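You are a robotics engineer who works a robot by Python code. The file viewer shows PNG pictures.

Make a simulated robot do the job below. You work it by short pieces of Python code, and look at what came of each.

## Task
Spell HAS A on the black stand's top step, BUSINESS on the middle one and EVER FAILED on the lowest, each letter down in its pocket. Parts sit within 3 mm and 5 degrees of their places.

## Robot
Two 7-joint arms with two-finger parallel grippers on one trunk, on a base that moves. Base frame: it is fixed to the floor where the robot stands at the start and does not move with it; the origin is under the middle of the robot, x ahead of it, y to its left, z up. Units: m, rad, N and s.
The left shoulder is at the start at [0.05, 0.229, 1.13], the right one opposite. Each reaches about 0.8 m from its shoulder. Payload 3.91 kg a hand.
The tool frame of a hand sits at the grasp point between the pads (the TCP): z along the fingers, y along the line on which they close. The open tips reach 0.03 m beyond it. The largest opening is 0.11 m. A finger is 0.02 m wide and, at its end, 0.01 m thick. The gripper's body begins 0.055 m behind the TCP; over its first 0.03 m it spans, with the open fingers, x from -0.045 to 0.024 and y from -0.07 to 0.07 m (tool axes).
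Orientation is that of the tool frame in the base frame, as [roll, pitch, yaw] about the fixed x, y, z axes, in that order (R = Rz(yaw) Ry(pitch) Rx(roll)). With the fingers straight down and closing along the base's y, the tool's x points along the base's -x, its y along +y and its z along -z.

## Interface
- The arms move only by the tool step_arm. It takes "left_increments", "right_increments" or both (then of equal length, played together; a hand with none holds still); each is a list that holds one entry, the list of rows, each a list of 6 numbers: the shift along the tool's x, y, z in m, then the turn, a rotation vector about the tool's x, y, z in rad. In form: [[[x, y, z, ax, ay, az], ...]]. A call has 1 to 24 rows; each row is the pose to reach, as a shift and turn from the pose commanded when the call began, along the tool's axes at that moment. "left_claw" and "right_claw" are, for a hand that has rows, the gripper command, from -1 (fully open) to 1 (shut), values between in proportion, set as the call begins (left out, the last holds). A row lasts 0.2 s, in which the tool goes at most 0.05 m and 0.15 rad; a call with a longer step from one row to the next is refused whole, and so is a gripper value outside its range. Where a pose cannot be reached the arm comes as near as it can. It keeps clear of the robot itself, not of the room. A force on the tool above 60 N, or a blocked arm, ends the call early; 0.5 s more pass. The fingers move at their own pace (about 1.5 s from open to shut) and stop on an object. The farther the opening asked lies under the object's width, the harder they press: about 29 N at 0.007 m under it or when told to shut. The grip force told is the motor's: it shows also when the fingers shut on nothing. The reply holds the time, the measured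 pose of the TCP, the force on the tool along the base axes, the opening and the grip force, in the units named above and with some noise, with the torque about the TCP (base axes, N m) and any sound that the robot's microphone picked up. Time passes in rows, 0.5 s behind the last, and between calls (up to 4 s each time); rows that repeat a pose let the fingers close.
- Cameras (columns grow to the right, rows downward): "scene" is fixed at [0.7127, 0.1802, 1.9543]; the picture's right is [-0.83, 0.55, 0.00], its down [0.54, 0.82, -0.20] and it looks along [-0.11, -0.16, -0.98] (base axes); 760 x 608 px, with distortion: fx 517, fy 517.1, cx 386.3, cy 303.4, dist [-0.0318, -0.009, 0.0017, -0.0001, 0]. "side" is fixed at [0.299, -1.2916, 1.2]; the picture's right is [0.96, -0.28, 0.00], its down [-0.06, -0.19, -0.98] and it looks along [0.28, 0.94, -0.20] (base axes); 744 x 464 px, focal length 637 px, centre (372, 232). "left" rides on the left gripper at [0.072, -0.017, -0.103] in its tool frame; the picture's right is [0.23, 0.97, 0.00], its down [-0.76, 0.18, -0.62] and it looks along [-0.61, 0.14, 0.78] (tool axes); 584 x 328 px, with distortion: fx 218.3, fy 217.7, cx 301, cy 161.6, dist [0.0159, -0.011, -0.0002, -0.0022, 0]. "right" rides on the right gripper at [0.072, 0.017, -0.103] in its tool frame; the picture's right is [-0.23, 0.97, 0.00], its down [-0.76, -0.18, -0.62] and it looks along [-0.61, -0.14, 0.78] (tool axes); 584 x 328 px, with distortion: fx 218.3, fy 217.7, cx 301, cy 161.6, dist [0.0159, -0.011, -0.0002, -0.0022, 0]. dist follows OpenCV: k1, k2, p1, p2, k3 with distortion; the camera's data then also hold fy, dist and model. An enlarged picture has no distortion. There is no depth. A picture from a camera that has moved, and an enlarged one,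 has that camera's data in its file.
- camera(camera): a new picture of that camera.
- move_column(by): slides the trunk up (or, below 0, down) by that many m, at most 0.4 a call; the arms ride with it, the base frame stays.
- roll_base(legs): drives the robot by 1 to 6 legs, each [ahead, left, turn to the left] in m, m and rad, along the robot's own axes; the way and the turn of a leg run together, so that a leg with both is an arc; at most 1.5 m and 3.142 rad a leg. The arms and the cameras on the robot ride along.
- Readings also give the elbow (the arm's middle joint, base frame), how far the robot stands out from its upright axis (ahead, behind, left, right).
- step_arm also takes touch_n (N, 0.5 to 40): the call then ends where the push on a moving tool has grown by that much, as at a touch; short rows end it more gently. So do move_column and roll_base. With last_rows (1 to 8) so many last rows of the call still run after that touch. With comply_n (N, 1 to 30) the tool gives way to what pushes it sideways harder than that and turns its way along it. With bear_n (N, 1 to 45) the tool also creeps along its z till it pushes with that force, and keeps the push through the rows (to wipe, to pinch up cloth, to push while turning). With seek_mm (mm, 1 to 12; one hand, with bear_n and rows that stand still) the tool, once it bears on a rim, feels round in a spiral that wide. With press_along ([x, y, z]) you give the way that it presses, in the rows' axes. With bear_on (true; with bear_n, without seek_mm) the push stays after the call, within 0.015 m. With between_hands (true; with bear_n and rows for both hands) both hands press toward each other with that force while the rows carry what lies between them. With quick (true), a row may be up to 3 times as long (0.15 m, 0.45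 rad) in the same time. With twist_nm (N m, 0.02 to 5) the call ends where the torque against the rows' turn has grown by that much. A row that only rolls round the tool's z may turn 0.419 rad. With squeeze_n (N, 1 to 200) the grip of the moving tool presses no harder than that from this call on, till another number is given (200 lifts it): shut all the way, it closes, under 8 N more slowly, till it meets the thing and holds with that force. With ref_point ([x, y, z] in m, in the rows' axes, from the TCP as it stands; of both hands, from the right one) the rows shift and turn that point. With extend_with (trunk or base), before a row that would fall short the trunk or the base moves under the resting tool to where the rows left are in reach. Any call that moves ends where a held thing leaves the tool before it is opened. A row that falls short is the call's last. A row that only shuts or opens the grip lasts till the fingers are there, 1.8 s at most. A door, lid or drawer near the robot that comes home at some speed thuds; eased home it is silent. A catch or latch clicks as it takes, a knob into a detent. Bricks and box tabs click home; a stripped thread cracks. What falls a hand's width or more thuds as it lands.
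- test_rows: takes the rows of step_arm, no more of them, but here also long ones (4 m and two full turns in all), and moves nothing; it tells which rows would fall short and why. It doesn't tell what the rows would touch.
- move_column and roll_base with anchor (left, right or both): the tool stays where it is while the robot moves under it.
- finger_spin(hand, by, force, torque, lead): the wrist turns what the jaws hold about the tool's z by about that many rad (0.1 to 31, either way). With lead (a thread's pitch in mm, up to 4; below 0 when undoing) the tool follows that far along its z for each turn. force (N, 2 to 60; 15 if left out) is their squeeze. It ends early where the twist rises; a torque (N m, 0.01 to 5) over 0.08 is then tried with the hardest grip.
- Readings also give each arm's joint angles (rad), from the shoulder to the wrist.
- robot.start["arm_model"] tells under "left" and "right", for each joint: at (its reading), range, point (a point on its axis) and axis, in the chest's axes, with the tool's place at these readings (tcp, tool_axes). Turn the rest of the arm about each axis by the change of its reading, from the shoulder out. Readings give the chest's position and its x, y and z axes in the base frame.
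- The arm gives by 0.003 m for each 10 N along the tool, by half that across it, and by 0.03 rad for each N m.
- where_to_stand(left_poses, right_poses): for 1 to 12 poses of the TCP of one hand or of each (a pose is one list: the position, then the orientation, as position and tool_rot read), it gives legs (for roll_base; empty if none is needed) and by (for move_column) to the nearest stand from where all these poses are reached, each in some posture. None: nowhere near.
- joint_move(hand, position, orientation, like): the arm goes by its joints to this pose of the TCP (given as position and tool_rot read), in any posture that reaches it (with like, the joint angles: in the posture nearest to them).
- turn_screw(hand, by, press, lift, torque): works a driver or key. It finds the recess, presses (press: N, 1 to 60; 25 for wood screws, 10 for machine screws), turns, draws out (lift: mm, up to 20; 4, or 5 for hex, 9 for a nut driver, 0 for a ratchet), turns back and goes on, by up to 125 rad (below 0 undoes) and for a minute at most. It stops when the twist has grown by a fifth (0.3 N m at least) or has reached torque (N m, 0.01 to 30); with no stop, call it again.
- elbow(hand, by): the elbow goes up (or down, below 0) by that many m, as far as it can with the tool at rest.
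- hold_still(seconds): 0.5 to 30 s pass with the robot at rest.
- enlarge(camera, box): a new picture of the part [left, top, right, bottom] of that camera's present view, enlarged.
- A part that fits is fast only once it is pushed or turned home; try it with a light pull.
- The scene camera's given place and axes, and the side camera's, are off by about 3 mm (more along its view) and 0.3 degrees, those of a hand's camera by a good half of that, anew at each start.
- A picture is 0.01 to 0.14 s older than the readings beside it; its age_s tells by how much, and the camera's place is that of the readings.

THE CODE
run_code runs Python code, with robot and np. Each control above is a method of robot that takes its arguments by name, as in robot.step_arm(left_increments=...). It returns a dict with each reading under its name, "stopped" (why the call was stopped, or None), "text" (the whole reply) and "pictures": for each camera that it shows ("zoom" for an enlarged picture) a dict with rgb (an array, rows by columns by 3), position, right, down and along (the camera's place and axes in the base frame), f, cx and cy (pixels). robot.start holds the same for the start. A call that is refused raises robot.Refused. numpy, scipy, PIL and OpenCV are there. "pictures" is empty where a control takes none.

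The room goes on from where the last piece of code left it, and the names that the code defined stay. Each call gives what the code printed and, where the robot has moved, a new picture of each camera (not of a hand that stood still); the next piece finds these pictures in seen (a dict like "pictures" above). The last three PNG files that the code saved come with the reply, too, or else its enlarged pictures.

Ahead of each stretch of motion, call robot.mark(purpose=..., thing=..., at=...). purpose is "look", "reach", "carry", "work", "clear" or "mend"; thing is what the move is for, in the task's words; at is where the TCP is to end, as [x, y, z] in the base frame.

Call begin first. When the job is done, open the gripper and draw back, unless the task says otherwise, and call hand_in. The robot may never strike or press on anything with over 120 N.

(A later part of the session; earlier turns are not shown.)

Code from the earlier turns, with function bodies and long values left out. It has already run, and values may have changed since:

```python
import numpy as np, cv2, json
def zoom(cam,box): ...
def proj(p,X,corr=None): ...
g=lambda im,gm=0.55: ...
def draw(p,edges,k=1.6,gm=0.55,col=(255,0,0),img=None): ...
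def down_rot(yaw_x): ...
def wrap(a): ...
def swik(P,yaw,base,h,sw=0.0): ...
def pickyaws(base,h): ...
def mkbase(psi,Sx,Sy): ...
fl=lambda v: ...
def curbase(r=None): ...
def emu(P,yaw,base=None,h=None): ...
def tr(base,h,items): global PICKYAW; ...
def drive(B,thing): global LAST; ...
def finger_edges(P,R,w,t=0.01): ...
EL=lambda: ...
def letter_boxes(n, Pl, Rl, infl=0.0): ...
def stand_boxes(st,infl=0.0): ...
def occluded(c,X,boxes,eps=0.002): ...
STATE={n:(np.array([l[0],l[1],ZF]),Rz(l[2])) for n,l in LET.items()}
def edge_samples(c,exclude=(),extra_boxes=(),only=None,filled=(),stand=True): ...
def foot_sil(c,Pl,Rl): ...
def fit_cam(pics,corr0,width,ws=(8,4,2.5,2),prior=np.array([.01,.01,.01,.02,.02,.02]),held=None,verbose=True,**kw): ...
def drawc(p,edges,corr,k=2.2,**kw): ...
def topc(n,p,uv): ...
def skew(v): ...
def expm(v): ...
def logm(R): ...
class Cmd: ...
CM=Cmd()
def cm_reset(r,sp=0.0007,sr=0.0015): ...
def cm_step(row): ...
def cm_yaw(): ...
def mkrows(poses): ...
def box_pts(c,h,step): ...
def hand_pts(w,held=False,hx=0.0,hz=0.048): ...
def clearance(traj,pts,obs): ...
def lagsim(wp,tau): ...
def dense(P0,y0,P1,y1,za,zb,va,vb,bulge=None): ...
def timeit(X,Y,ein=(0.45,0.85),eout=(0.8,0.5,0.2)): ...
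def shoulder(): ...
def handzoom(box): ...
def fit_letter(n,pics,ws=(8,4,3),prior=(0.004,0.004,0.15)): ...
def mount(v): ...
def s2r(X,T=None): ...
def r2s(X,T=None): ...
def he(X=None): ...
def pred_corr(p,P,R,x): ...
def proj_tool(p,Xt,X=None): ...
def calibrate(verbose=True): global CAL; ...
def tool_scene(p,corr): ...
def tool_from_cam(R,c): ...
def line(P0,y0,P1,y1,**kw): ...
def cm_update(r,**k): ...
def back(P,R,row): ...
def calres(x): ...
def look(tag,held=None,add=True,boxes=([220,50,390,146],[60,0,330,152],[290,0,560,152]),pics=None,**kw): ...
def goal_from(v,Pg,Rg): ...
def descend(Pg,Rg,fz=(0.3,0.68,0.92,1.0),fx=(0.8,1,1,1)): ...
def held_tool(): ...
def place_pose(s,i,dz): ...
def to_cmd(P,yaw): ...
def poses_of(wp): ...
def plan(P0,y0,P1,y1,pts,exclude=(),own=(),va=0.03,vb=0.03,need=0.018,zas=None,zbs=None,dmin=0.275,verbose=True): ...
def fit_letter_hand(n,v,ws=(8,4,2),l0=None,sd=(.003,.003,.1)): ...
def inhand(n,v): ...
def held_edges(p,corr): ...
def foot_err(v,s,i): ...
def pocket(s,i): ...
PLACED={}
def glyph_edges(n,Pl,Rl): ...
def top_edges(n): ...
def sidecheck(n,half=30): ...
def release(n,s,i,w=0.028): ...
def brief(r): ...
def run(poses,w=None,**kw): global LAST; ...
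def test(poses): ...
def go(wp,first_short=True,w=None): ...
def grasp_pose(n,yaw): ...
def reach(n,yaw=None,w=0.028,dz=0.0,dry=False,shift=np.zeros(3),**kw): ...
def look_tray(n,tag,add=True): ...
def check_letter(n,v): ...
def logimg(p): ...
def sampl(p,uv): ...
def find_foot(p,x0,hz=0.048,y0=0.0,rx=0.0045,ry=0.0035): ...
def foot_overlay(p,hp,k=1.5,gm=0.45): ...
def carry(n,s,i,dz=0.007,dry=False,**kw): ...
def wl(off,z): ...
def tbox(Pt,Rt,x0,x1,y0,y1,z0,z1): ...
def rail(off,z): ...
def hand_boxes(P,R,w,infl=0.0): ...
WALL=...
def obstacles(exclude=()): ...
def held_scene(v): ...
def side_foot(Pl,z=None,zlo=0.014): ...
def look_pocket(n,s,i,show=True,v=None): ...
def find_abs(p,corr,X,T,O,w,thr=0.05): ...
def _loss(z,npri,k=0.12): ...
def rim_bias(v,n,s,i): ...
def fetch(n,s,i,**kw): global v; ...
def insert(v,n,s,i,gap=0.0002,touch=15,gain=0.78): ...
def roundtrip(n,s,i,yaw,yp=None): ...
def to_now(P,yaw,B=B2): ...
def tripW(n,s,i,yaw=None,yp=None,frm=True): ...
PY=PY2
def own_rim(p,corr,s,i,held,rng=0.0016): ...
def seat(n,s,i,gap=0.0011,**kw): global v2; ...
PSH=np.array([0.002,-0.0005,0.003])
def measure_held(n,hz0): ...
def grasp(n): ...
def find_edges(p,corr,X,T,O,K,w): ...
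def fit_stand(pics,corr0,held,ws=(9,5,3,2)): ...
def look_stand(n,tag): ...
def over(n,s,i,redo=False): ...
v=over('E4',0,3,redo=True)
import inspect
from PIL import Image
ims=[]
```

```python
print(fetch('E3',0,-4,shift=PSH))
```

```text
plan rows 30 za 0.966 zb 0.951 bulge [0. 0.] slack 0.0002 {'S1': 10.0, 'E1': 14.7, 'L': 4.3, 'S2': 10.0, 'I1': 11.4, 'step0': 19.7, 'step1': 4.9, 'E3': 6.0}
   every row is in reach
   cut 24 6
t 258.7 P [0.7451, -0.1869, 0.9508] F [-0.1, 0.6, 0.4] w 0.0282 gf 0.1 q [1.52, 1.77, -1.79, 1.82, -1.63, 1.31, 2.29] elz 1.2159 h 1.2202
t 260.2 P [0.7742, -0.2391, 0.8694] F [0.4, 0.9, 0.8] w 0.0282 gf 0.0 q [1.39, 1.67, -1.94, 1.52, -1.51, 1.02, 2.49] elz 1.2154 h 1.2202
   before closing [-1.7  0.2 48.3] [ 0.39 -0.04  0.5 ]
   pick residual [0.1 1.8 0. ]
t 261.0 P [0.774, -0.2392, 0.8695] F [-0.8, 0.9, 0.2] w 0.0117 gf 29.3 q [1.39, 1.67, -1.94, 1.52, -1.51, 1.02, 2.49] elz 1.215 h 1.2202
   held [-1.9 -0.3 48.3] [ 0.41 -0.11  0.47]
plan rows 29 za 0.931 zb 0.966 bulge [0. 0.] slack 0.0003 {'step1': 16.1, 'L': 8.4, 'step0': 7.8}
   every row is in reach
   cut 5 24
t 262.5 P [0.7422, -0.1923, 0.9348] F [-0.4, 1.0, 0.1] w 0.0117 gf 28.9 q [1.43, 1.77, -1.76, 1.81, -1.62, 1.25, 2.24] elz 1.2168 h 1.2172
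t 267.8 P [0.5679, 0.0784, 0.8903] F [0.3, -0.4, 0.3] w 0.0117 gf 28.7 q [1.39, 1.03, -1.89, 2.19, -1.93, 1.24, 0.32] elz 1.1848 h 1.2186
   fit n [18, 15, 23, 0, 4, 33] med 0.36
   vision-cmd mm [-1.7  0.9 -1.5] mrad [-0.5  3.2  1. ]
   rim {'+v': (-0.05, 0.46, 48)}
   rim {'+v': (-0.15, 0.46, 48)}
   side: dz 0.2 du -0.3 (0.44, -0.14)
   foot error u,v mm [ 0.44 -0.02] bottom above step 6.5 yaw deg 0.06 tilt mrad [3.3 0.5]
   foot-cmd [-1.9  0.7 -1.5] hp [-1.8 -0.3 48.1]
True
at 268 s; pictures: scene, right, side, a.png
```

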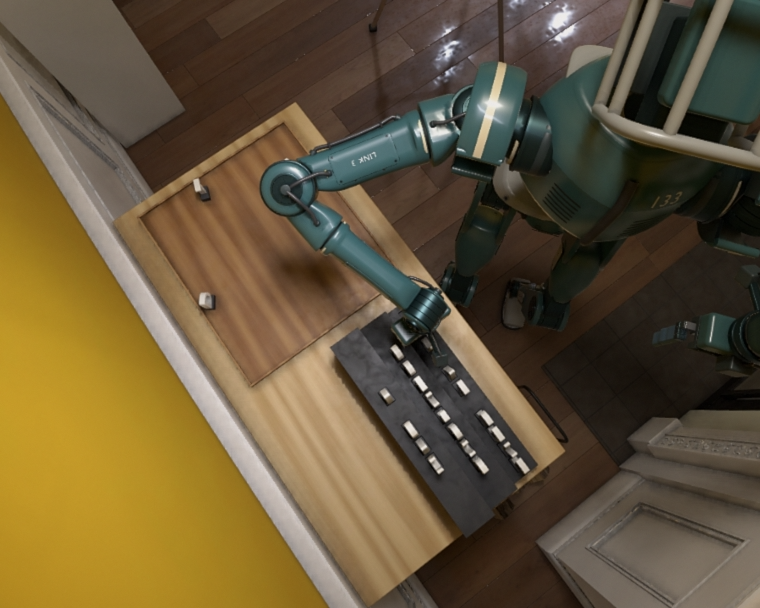

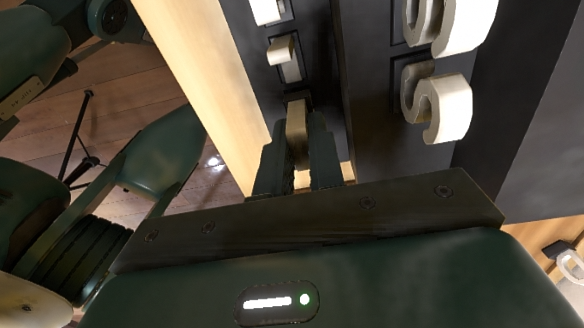

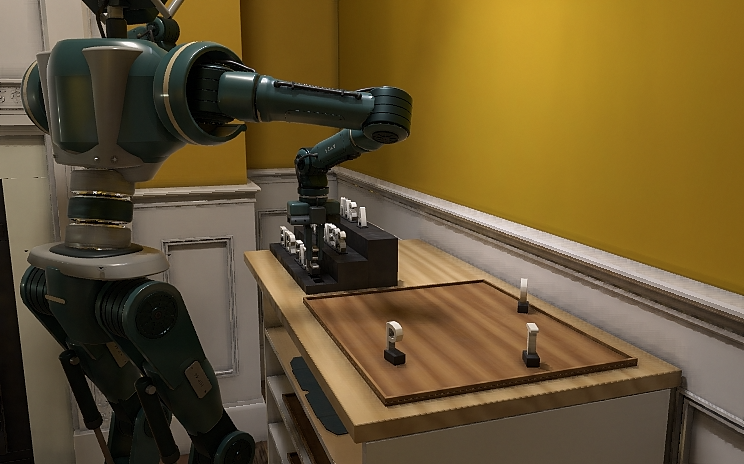

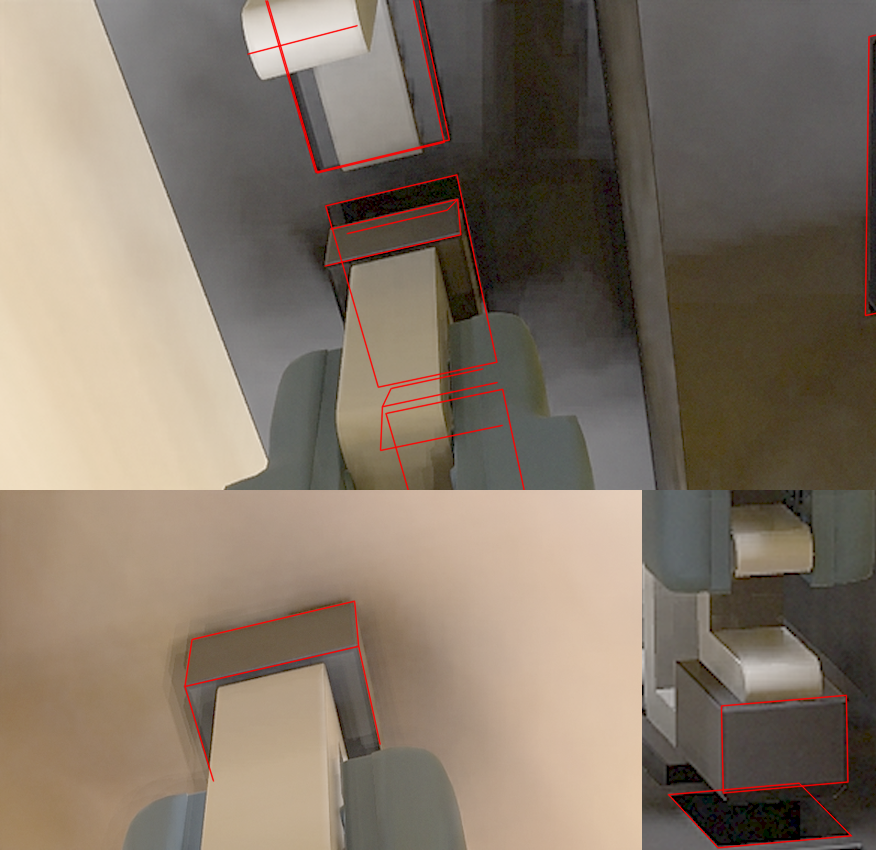

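```python
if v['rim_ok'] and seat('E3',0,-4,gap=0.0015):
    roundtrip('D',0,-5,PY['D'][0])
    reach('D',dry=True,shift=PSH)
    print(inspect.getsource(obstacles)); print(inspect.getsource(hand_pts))
```

```text
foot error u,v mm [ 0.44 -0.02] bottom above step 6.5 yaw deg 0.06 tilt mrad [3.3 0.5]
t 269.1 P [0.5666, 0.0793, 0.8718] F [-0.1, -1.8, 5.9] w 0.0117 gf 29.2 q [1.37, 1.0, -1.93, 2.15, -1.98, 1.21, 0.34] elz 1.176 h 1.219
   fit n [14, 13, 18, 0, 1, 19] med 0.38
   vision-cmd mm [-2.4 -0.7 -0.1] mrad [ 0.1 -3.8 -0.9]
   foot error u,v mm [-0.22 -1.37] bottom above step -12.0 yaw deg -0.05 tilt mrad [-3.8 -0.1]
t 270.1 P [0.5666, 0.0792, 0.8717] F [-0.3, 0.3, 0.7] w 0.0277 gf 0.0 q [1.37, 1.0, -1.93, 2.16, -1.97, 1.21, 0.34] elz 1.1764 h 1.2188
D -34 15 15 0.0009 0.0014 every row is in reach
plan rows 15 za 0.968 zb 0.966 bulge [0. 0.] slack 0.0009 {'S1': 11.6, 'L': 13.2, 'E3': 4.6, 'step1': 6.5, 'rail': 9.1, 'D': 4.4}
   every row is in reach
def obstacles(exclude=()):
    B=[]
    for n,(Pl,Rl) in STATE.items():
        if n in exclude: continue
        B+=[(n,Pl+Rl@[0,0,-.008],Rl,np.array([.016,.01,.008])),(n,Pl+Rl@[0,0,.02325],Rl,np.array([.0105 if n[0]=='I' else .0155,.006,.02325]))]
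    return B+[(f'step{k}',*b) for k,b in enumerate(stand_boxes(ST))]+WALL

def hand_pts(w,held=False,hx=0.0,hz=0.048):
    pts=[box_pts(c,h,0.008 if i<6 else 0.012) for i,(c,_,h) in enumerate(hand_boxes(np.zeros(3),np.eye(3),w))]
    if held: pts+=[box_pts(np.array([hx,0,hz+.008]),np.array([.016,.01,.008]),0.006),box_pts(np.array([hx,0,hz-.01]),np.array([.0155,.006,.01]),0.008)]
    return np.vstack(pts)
at 270 s; pictures: scene, right, side, b.png
```

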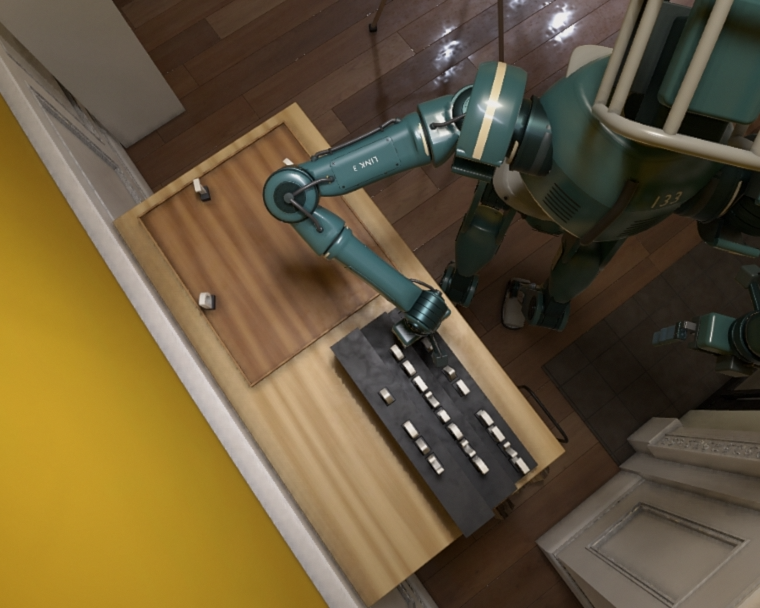

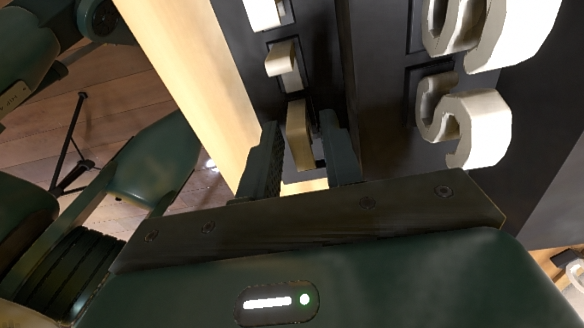

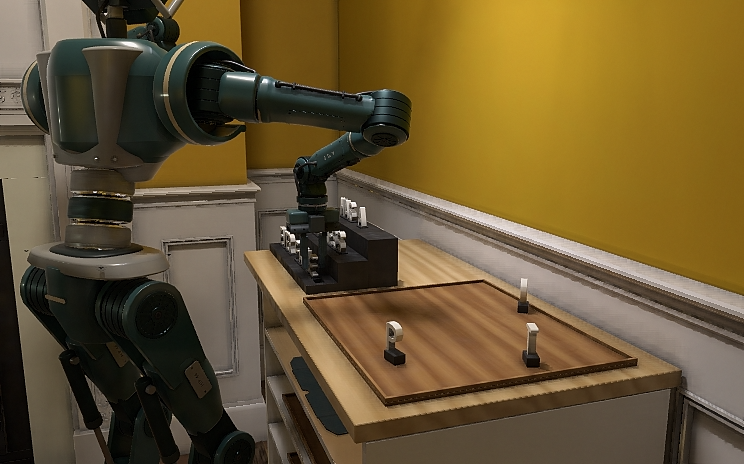

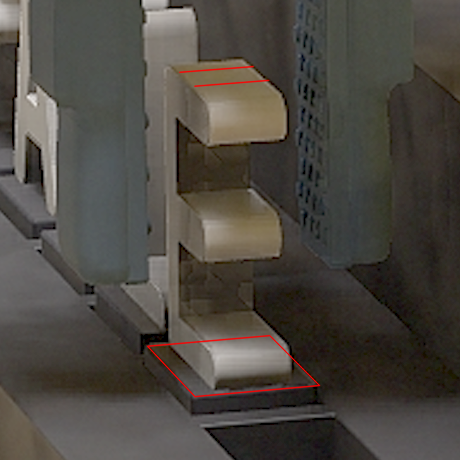

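```python
print(WALL)
Pg,yg=grasp_pose('D',PY['D'][0]); Rg=down_rot(yg)
for i,(c,Rb,h) in enumerate(hand_boxes(np.zeros(3),np.eye(3),0.028)):
    print(i,c,h,clearance([(Pg,yg)],box_pts(c,h,0.006),WALL))
print(Pg,yg)
```

```text
[('rail', array([ 1.0291, -0.0326,  0.905 ]), array([[ 0.9987, -0.051 ,  0.    ],
       [ 0.051 ,  0.9987,  0.    ],
       [ 0.    ,  0.    ,  1.    ]]), array([0.05 , 0.6  , 0.029])), ('wall', array([ 1.067 , -0.0306,  1.2   ]), array([[ 0.9987, -0.051 ,  0.    ],
       [ 0.051 ,  0.9987,  0.    ],
       [ 0.    ,  0.    ,  1.    ]]), array([0.05, 0.6 , 0.3 ]))]
0 [ 0.     -0.019   0.0165] [0.0105 0.005  0.0145] {'rail': np.float64(0.07827725065168989), 'wall': np.float64(0.12033066837807445)}
1 [ 0.     -0.0215 -0.021 ] [0.0105 0.0075 0.023 ] {'rail': np.float64(0.07778565315240239), 'wall': np.float64(0.11585503692476837)}
2 [ 0.    -0.023 -0.049] [0.012 0.009 0.006] {'rail': np.float64(0.07694645531708995), 'wall': np.float64(0.11494645531708984)}
3 [0.     0.019  0.0165] [0.0105 0.005  0.0145] {'rail': np.float64(0.047110623974876004), 'wall': np.float64(0.09043131552000626)}
4 [ 0.      0.0215 -0.021 ] [0.0105 0.0075 0.023 ] {'rail': np.float64(0.04214493866623721), 'wall': np.float64(0.08024514501654255)}
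5 [ 0.     0.023 -0.049] [0.012 0.009 0.006] {'rail': np.float64(0.03881917935514577), 'wall': np.float64(0.07681917935514566)}
6 [ 0.     0.    -0.083] [0.0245 0.057  0.03  ] {'rail': np.float64(0.011104518429384598), 'wall': np.float64(0.049104518429384486)}
7 [-0.033  0.    -0.077] [0.012 0.022 0.021] {'rail': np.float64(0.06557006998461468), 'wall': np.float64(0.10357006998461459)}
8 [ 0.079  0.019 -0.112] [0.019 0.019 0.019] {'wall': np.float64(0.02373204717901148)}
[ 0.9171 -0.2328  0.8692] 1.0280687664394064
at 270 s; pictures: none, as the robot has not moved
```

```python
def boxedges(c,R,h):
    import itertools
    V=[c+R@(np.array(s)*h) for s in itertools.product((-1,1),repeat=3)]
    return [(V[a],V[b]) for a in range(8) for b in range(a+1,8) if bin(a^b).count('1')==1]
_,c,R,h=WALL[0]
E=[(c+R@[-h[0],y0,z],c+R@[-h[0],y0+0.04,z]) for y0 in np.arange(-0.5,0.2,0.08) for z in (-h[2],h[2])]
_,c2,R2,h2=WALL[1]
E+=[(c2+R2@[-h2[0],y0,0.934-1.2],c2+R2@[-h2[0],y0+0.04,0.934-1.2]) for y0 in np.arange(-0.5,0.2,0.08)]
H=[]
for (cc,Rb,hh) in hand_boxes(Pg,Rg,0.028)[6:]: H+=boxedges(cc,Rb,hh)
p1=zoom('scene',(110,220,290,380)); p2=zoom('side',(440,200,620,340))
a=draw(p1,E,k=1.0); a=draw(p1,H,k=1.0,col=(0,0,255),img=a); b=draw(p2,E,k=1.0); b=draw(p2,H,k=1.0,col=(0,0,255),img=b)
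Image.fromarray(a).save('c.png'); Image.fromarray(b).save('d.png')
```

```text
at 270 s; pictures: c.png, d.png
```

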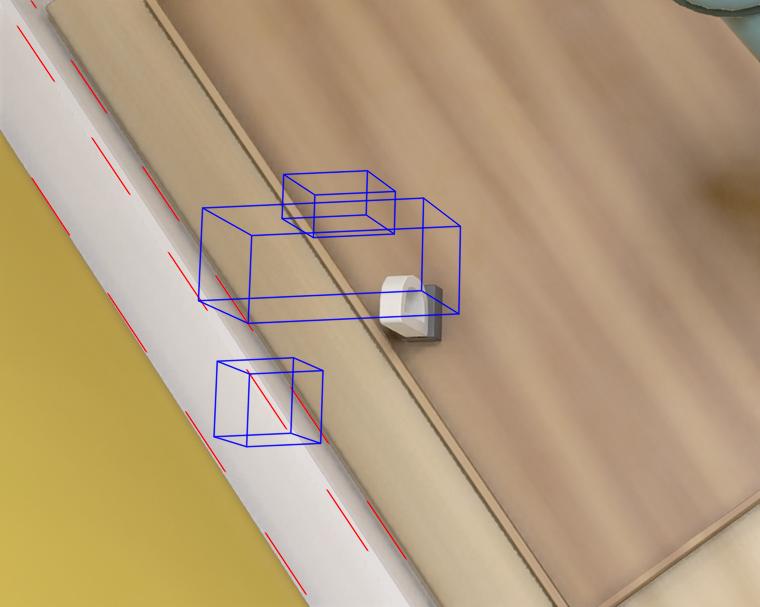

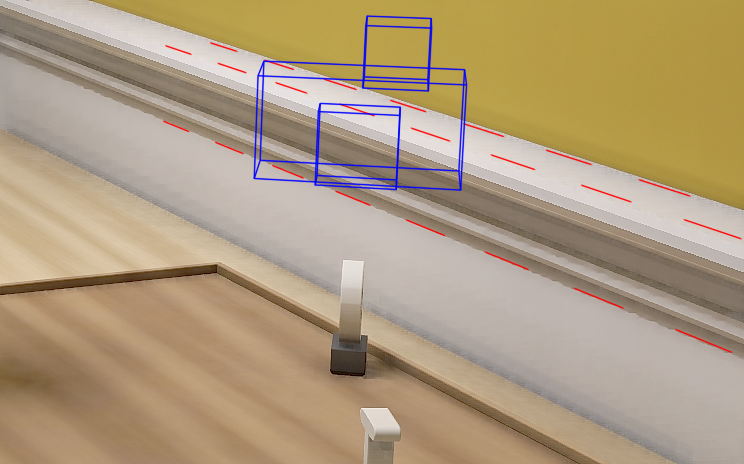

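```python
_,c,R,h=WALL[0]
y0=(R.T@(np.array([0.985,-0.245,0.905])-c))[1]
def prof(p,pts):
    q=proj(p,pts); im=g(p['rgb'].astype(float),0.8)
    from scipy.ndimage import map_coordinates
    return np.stack([map_coordinates(im[...,k],[q[:,1]-0.5,q[:,0]-0.5],order=1) for k in range(3)],-1)
q=proj(seen['scene'],(c+R@[-h[0],y0,0.01])[None])[0]; p1=zoom('scene',(int(q[0])-36,int(q[1])-29,int(q[0])+36,int(q[1])+29))
q=proj(seen['side'],(c+R@[-h[0],y0,0.0])[None])[0]; p2=zoom('side',(int(q[0])-48,int(q[1])-30,int(q[0])+48,int(q[1])+30))
# profile images: columns = offset in front of model rail (mm), rows = height
DX=np.arange(-0.045,0.03,0.0002); Z=np.arange(0.95,0.86,-0.0002)
out=[]
for p in (p1,p2):
    acc=0
    for dy in np.linspace(-0.012,0.012,9):
        G=np.stack(np.meshgrid(DX,Z),-1).reshape(-1,2)
        P=c+(np.c_[-h[0]-G[:,0],np.full(len(G),y0+dy),G[:,1]-c[2]])@R.T
        acc=acc+prof(p,P).reshape(len(Z),len(DX),3)/9
    out.append(acc)
im=np.ascontiguousarray(np.clip(np.hstack([out[0],out[1],(out[0]+out[1])/2]),0,255).astype(np.uint8))
for k in range(3):
    x0=k*len(DX)+int(0.045/0.0002)
    cv2.line(im,(x0,0),(x0,449),(255,0,0),1)
    for z in (0.934,0.922,0.876): cv2.line(im,(k*len(DX),int((0.95-z)/0.0002)),((k+1)*len(DX),int((0.95-z)/0.0002)),(0,0,255),1)
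Image.fromarray(im).save('c.png'); Image.fromarray(p1['rgb']).save('d.png'); Image.fromarray(p2['rgb']).save('e.png')
```

```text
at 270 s; pictures: c.png, d.png, e.png
```

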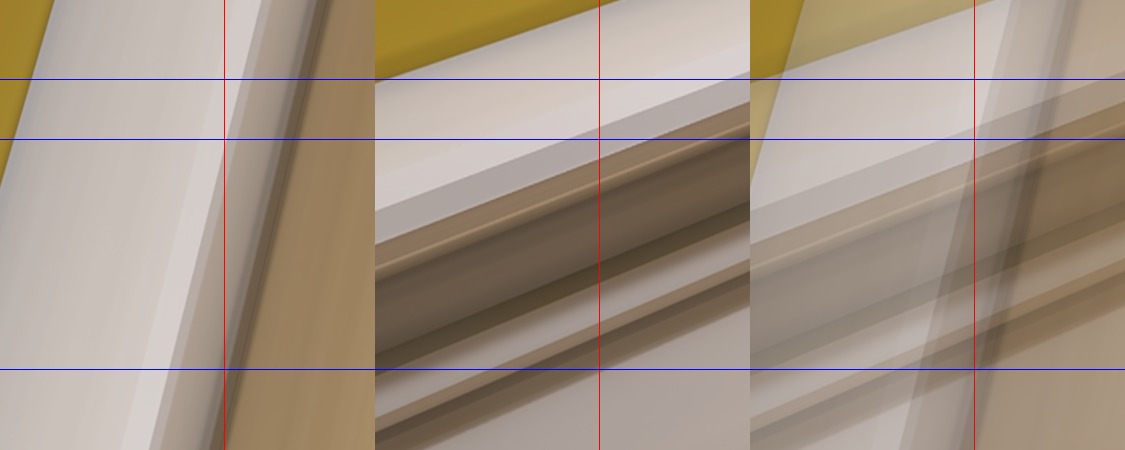

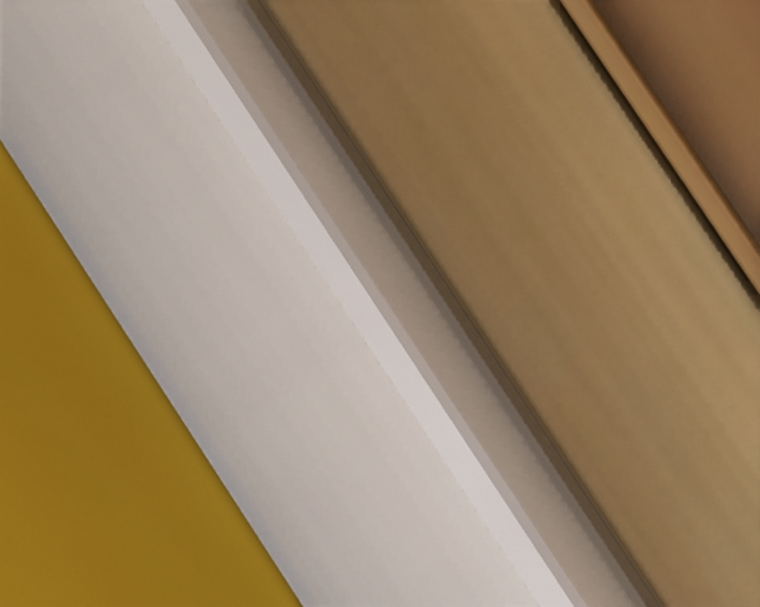

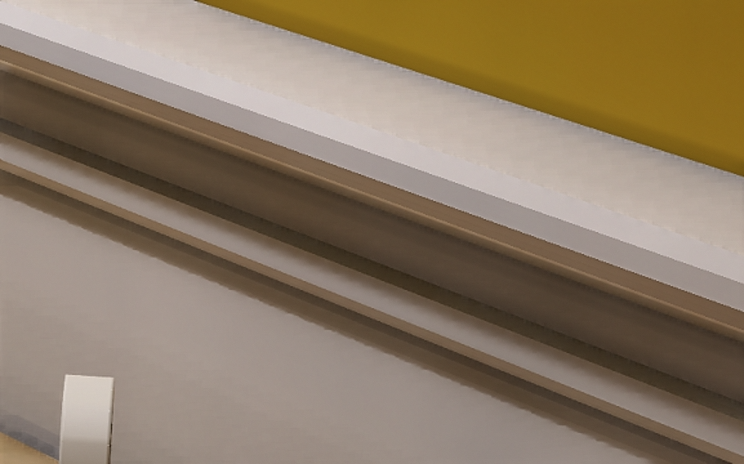

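```python
print(fetch('D',0,-5,shift=PSH))
```

```text
plan rows 15 za 0.968 zb 0.966 bulge [0. 0.] slack 0.0009 {'S1': 11.6, 'L': 13.2, 'E3': 4.6, 'step1': 6.5, 'rail': 9.1, 'D': 4.4}
   every row is in reach
t 273.6 P [0.916, -0.2344, 0.8686] F [-0.7, -0.1, 0.2] w 0.0277 gf 0.0 q [1.21, 1.13, -1.78, 0.53, -1.17, 1.18, -0.99] elz 1.1679 h 1.2217
   before closing [ 0.1 -0.1 48.3] [0.55 0.05 0.65]
   pick residual [ 0.3 -0.  -0. ]
t 274.3 P [0.916, -0.2342, 0.8685] F [-0.7, -0.6, 1.0] w 0.0119 gf 29.0 q [1.21, 1.13, -1.78, 0.53, -1.17, 1.18, -0.99] elz 1.1679 h 1.2217
   held [-0.1 -0.3 48.3] [ 0.55 -0.39  0.62]
plan rows 15 za 0.931 zb 1.01 bulge [0. 0.] slack 0.0018 {'rail': 9.1, 'E3': 8.0, 'step1': 16.5, 'step0': 7.7}
   every row is in reach
t 277.7 P [0.5677, 0.0375, 0.8913] F [0.3, -0.1, -0.3] w 0.0119 gf 28.8 q [1.4, 1.17, -1.93, 2.26, -1.97, 1.23, 0.26] elz 1.1896 h 1.2206
   fit n [15, 15, 19, 0, 7, 32] med 0.21
   vision-cmd mm [-1.5  0.9 -1.8] mrad [0.2 2.7 2.5]
   rim {'+v': (0.25, 0.36, 15)}
   rim {'+v': (-0.3, 0.36, 15)}
   side: dz 1.4 du -0.1 (0.59, -0.04)
   foot error u,v mm [0.22 0.37] bottom above step 7.3 yaw deg 0.15 tilt mrad [ 2.7 -0.2]
   foot-cmd [-1.6  0.4 -1.8] hp [ 0.5 -0.3 46.9]
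True
at 278 s; pictures: scene, right, side, a.png
```

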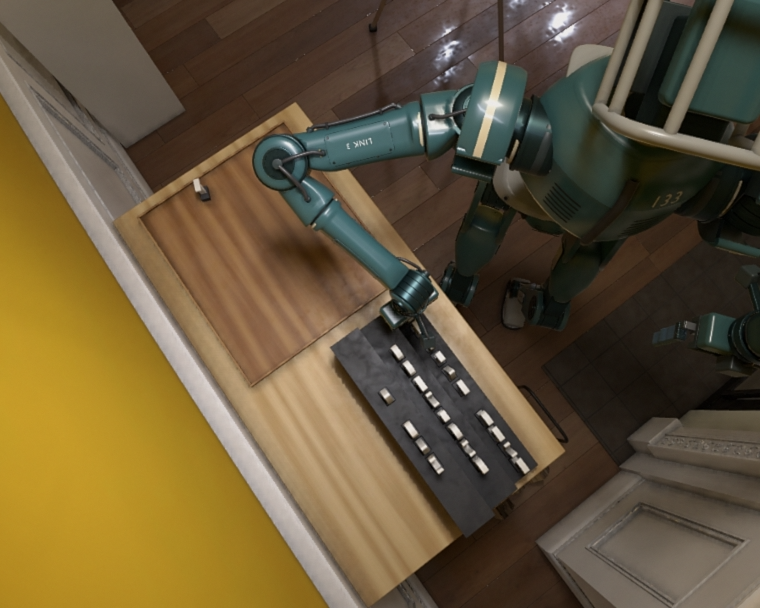

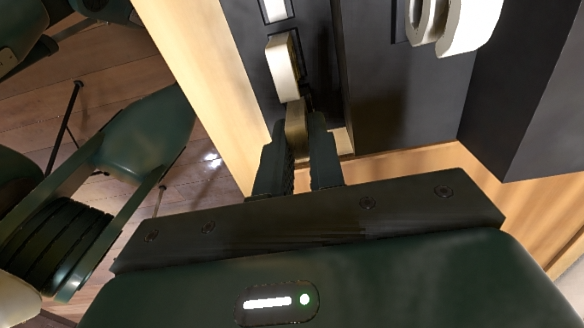

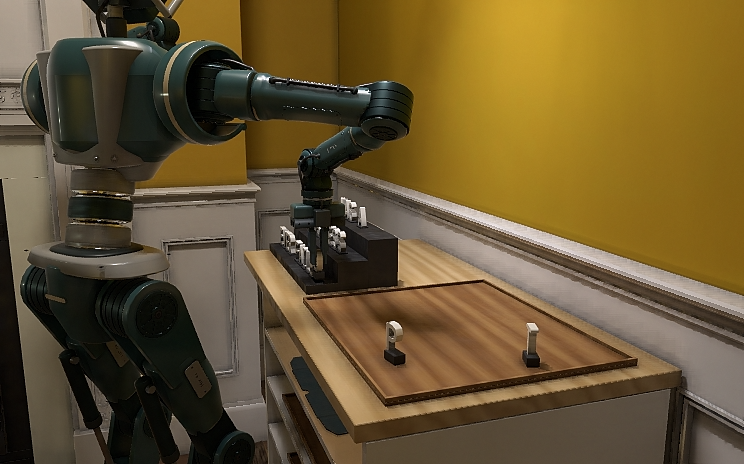

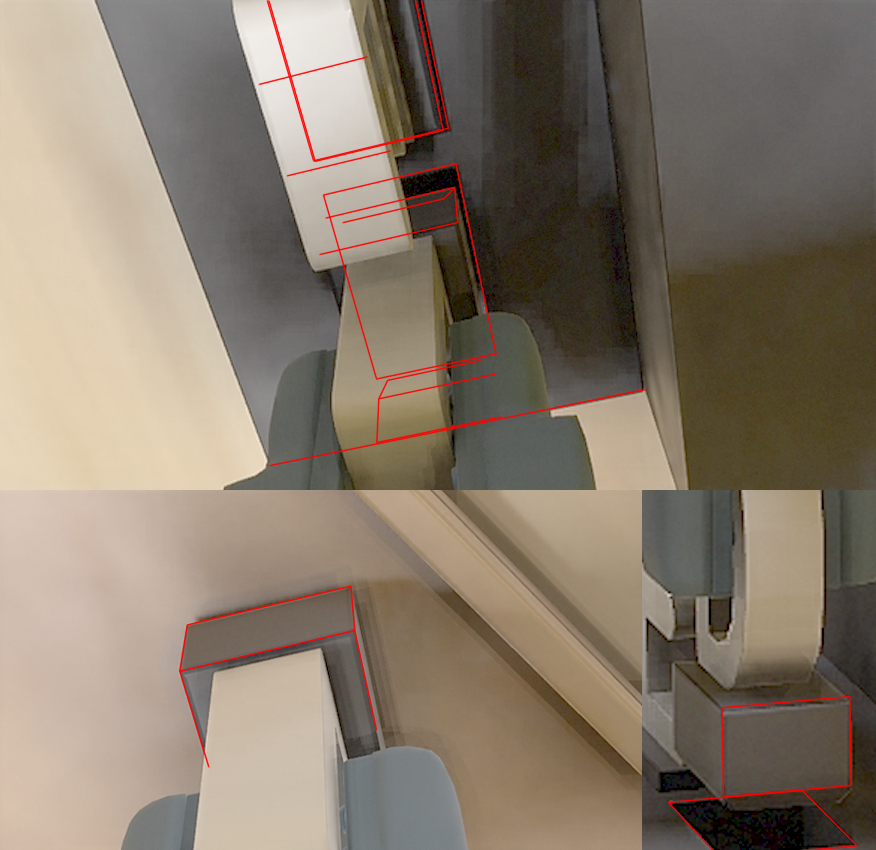

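```python
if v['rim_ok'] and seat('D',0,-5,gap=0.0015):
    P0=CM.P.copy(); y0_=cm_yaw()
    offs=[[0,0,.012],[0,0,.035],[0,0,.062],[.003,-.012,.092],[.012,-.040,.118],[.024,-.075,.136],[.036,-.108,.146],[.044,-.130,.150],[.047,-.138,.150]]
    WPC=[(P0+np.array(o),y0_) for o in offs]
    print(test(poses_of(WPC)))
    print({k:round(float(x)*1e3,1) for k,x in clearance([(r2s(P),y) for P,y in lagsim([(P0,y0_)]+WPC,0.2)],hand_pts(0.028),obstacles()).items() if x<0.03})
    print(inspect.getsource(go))
```

```text
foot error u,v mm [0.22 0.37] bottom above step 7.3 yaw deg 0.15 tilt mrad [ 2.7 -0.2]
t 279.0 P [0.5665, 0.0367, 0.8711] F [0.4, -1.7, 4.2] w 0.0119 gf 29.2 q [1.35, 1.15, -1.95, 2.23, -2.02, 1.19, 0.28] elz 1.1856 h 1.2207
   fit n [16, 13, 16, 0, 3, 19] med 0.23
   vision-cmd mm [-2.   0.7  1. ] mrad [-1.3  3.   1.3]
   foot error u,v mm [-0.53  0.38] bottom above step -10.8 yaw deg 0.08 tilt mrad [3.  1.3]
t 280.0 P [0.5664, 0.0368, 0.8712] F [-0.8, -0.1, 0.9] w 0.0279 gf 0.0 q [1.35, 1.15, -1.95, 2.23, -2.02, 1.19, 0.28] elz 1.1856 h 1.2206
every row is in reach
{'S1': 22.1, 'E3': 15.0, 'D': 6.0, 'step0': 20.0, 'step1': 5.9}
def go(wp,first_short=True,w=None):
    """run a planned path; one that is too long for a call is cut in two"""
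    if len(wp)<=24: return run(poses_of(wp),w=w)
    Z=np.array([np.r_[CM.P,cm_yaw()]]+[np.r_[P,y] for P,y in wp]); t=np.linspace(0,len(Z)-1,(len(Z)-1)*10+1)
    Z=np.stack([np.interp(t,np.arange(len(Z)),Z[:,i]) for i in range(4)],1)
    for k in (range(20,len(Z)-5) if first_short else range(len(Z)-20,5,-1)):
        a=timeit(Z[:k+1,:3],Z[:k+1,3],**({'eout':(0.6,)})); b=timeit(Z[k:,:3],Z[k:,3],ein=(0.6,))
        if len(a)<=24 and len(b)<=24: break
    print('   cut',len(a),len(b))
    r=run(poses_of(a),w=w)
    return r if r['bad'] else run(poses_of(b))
at 280 s; pictures: scene, right, side, b.png
```

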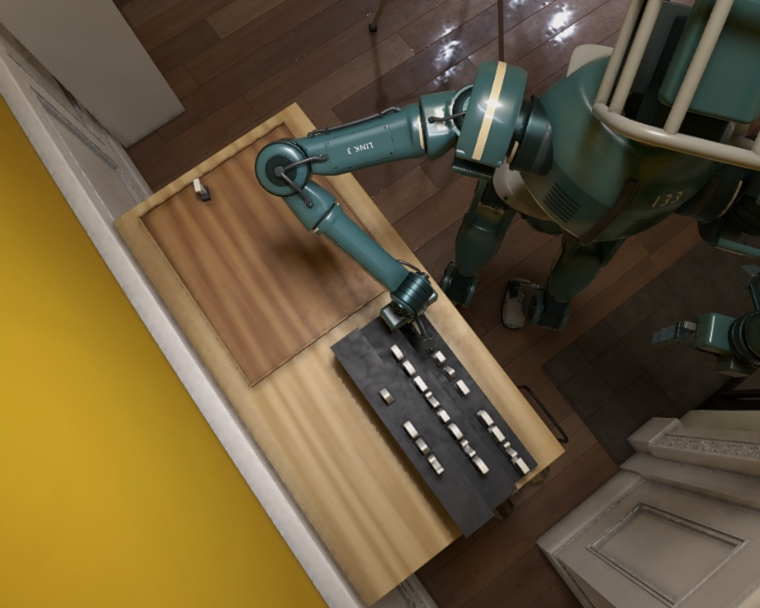

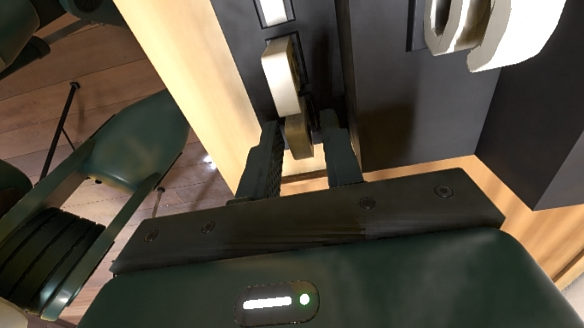

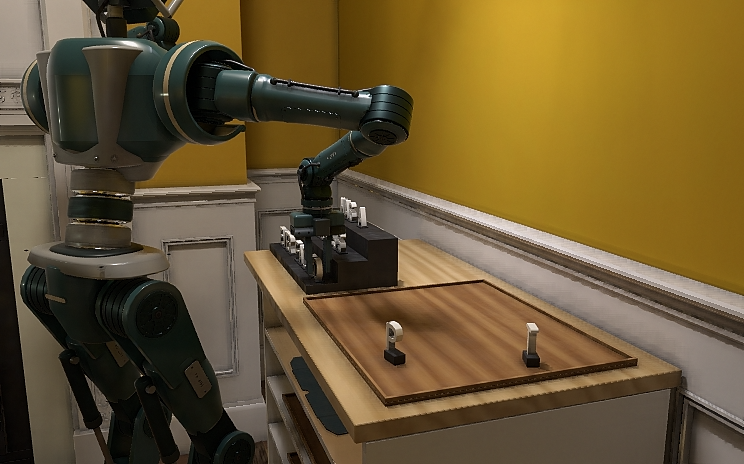

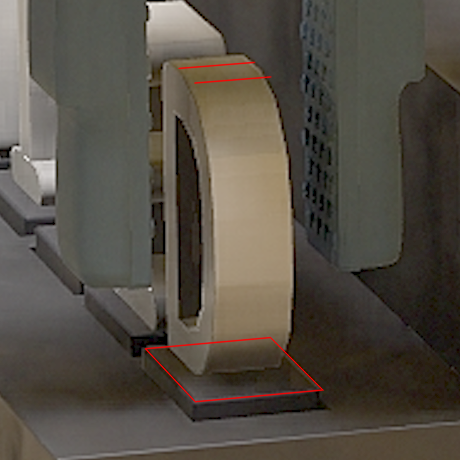

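```python
robot.mark(purpose='clear',thing='letter D',at=fl(WPC[-1][0]))
r=go(WPC)
pl=robot.camera(camera='left')['pictures']['left']
Image.fromarray(pl['rgb']).save('c.png')
Image.fromarray(zoom('scene',(320,300,560,492))['rgb']).save('d.png')
Image.fromarray(zoom('side',(262,190,412,296))['rgb']).save('e.png')
```

```text
t 282.1 P [0.6134, -0.0994, 1.0195] F [-0.5, -0.4, -0.6] w 0.0279 gf 0.0 q [1.67, 1.83, -1.69, 2.39, -1.61, 1.57, -0.36] elz 1.2102 h 1.2195
at 282 s; pictures: scene, right, side, c.png, d.png, e.png
```

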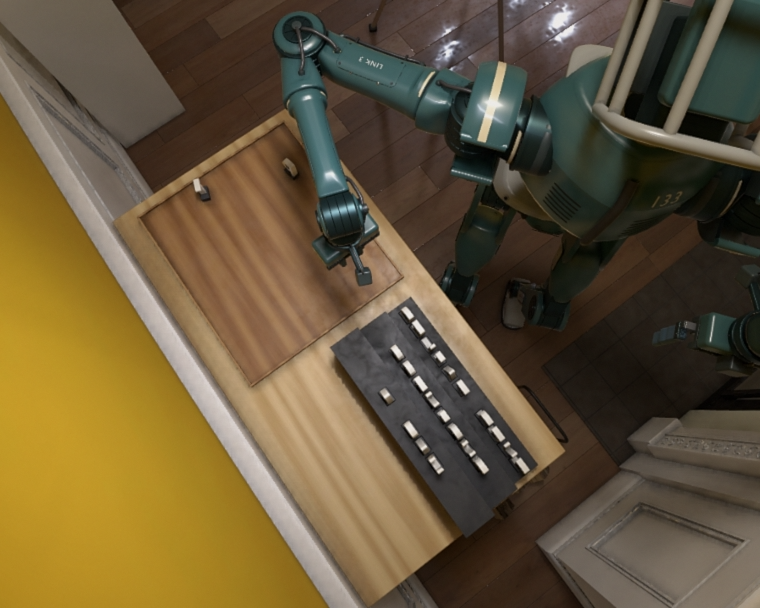

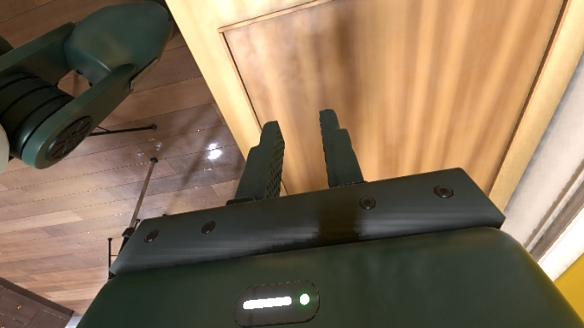

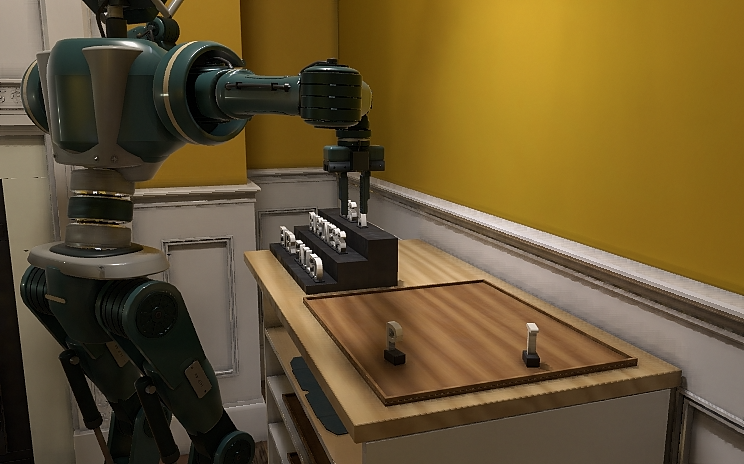

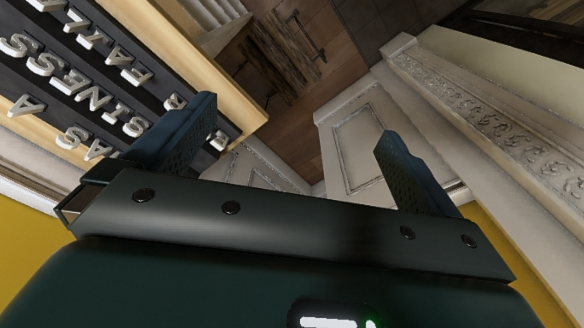

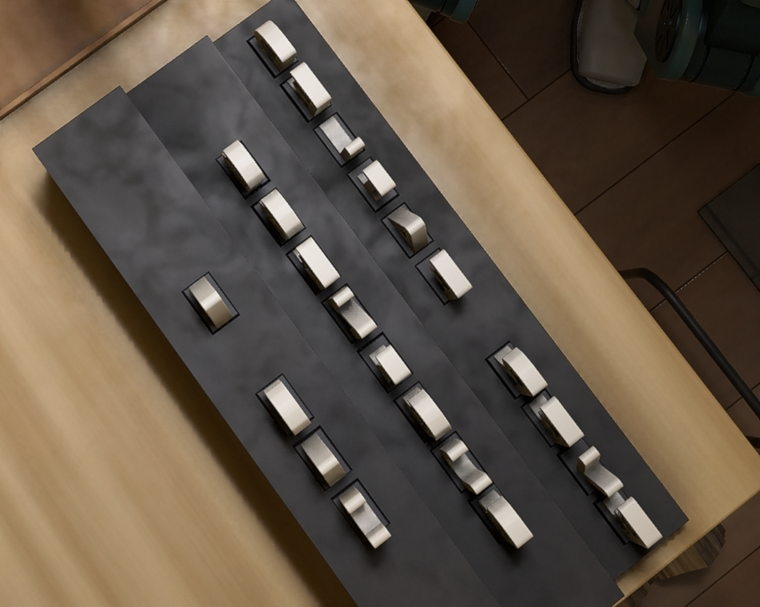

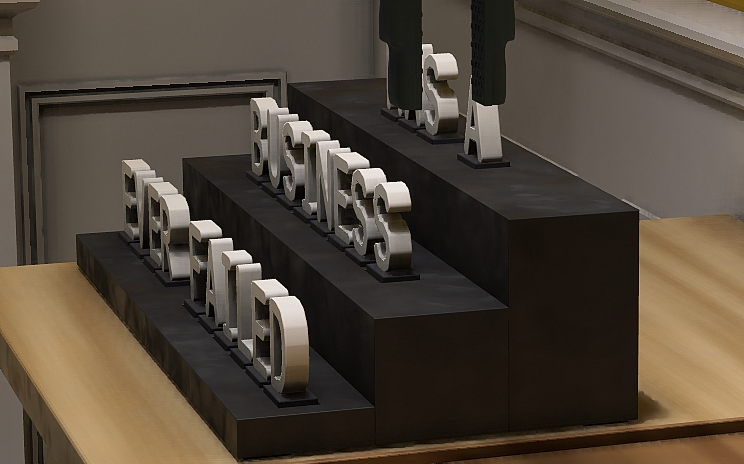

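```python
pz=zoom('left',(0,0,292,200))
im=Image.fromarray(np.clip(g(pz['rgb'].astype(float),0.8),0,255).astype(np.uint8)).resize((pz['rgb'].shape[1]*2,pz['rgb'].shape[0]*2),Image.LANCZOS).rotate(180+33,expand=True,resample=Image.BICUBIC)
im.save('c.png')
def foot_top(n):
    Pl,Rl=STATE[n]; C=[Pl+Rl@[a*.016,b*.01,0] for a,b in ((-1,-1),(1,-1),(1,1),(-1,1))]
    return [(C[k],C[(k+1)%4]) for k in range(4)]
E=sum([foot_top(n) for n in STATE],[])
tiles=[]
for box in ((278,228,334,286),(300,196,376,258)):
    p=zoom('side',box); a=draw(p,E,k=1.5); b=draw(p,[],k=1.5); tiles.append(np.hstack([b,a]))
W=max(t.shape[1] for t in tiles)
Image.fromarray(np.vstack([np.pad(t,((0,0),(0,W-t.shape[1]),(0,0))) for t in tiles])).save('d.png')
tiles=[]
for n in ('P','T'):
    for cam in ('side','scene'):
        q=proj(seen[cam],(STATE[n][0]+[0,0,0.015])[None])[0]; p=zoom(cam,(int(q[0])-30,int(q[1])-30,int(q[0])+30,int(q[1])+30))
        tiles.append(np.array(Image.fromarray(draw(p,foot_top(n),k=1.0)).resize((350,350))))
Image.fromarray(np.vstack([np.hstack(tiles[:2]),np.hstack(tiles[2:])])).save('e.png')
print(PLACED)
```

```text
{'H': (2, 2), 'A3': (2, 1), 'S3': (2, 0), 'A2': (2, -2), 'B': (1, 3.5), 'U': (1, 2.5), 'S4': (1, 1.5), 'I2': (1, 0.5), 'N': (1, -0.5), 'E1': (1, -1.5), 'S2': (1, -2.5), 'S1': (1, -3.5), 'E2': (0, 5), 'V': (0, 4), 'E4': (0, 3), 'R': (0, 2), 'F': (0, 0), 'A1': (0, -1), 'I1': (0, -2), 'L': (0, -3), 'E3': (0, -4), 'D': (0, -5)}
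at 282 s; pictures: c.png, e.png
```

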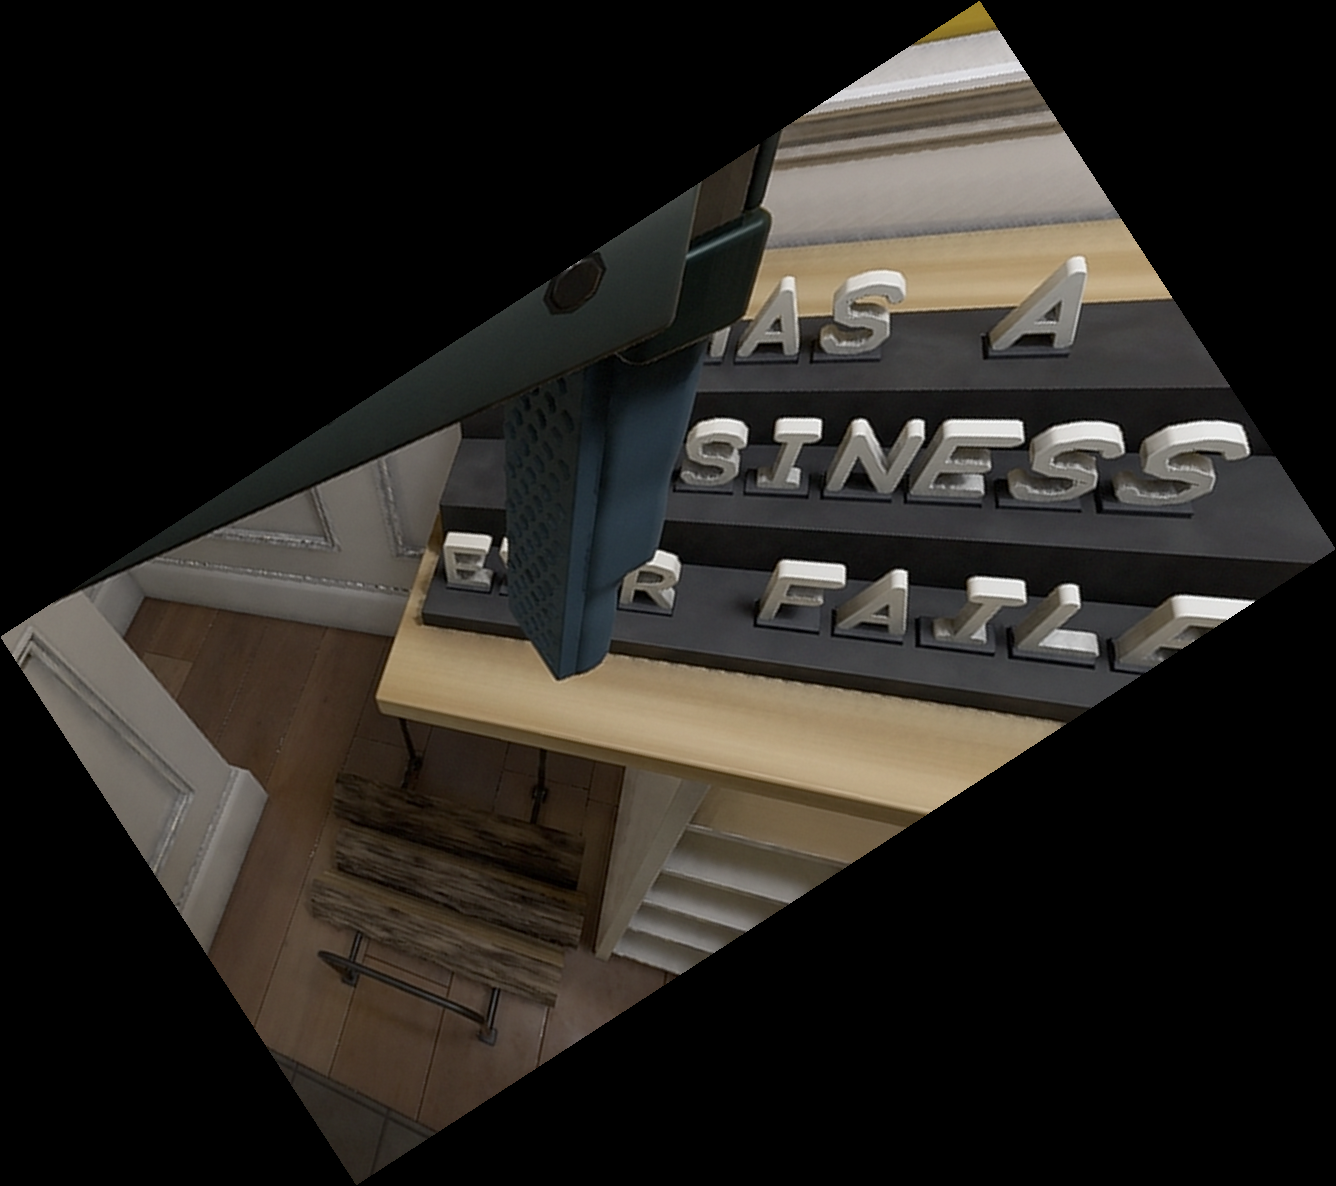

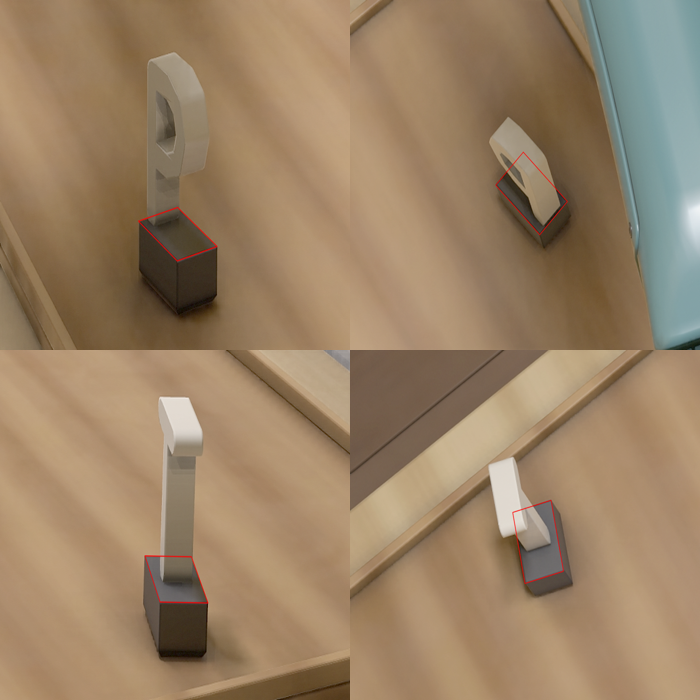

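```python
for fn,box in (('c.png',(272,222,332,286)),('d.png',(302,208,356,258)),('e.png',(334,194,376,232))):
    p=zoom('side',box); a=draw(p,E,k=1.2); b=draw(p,[],k=1.2); t=np.hstack([b,a]); print(t.shape); Image.fromarray(t).save(fn)
```

```text
(557, 1786, 3)
(557, 1786, 3)
(557, 1786, 3)
at 282 s; pictures: c.png, d.png, e.png
```

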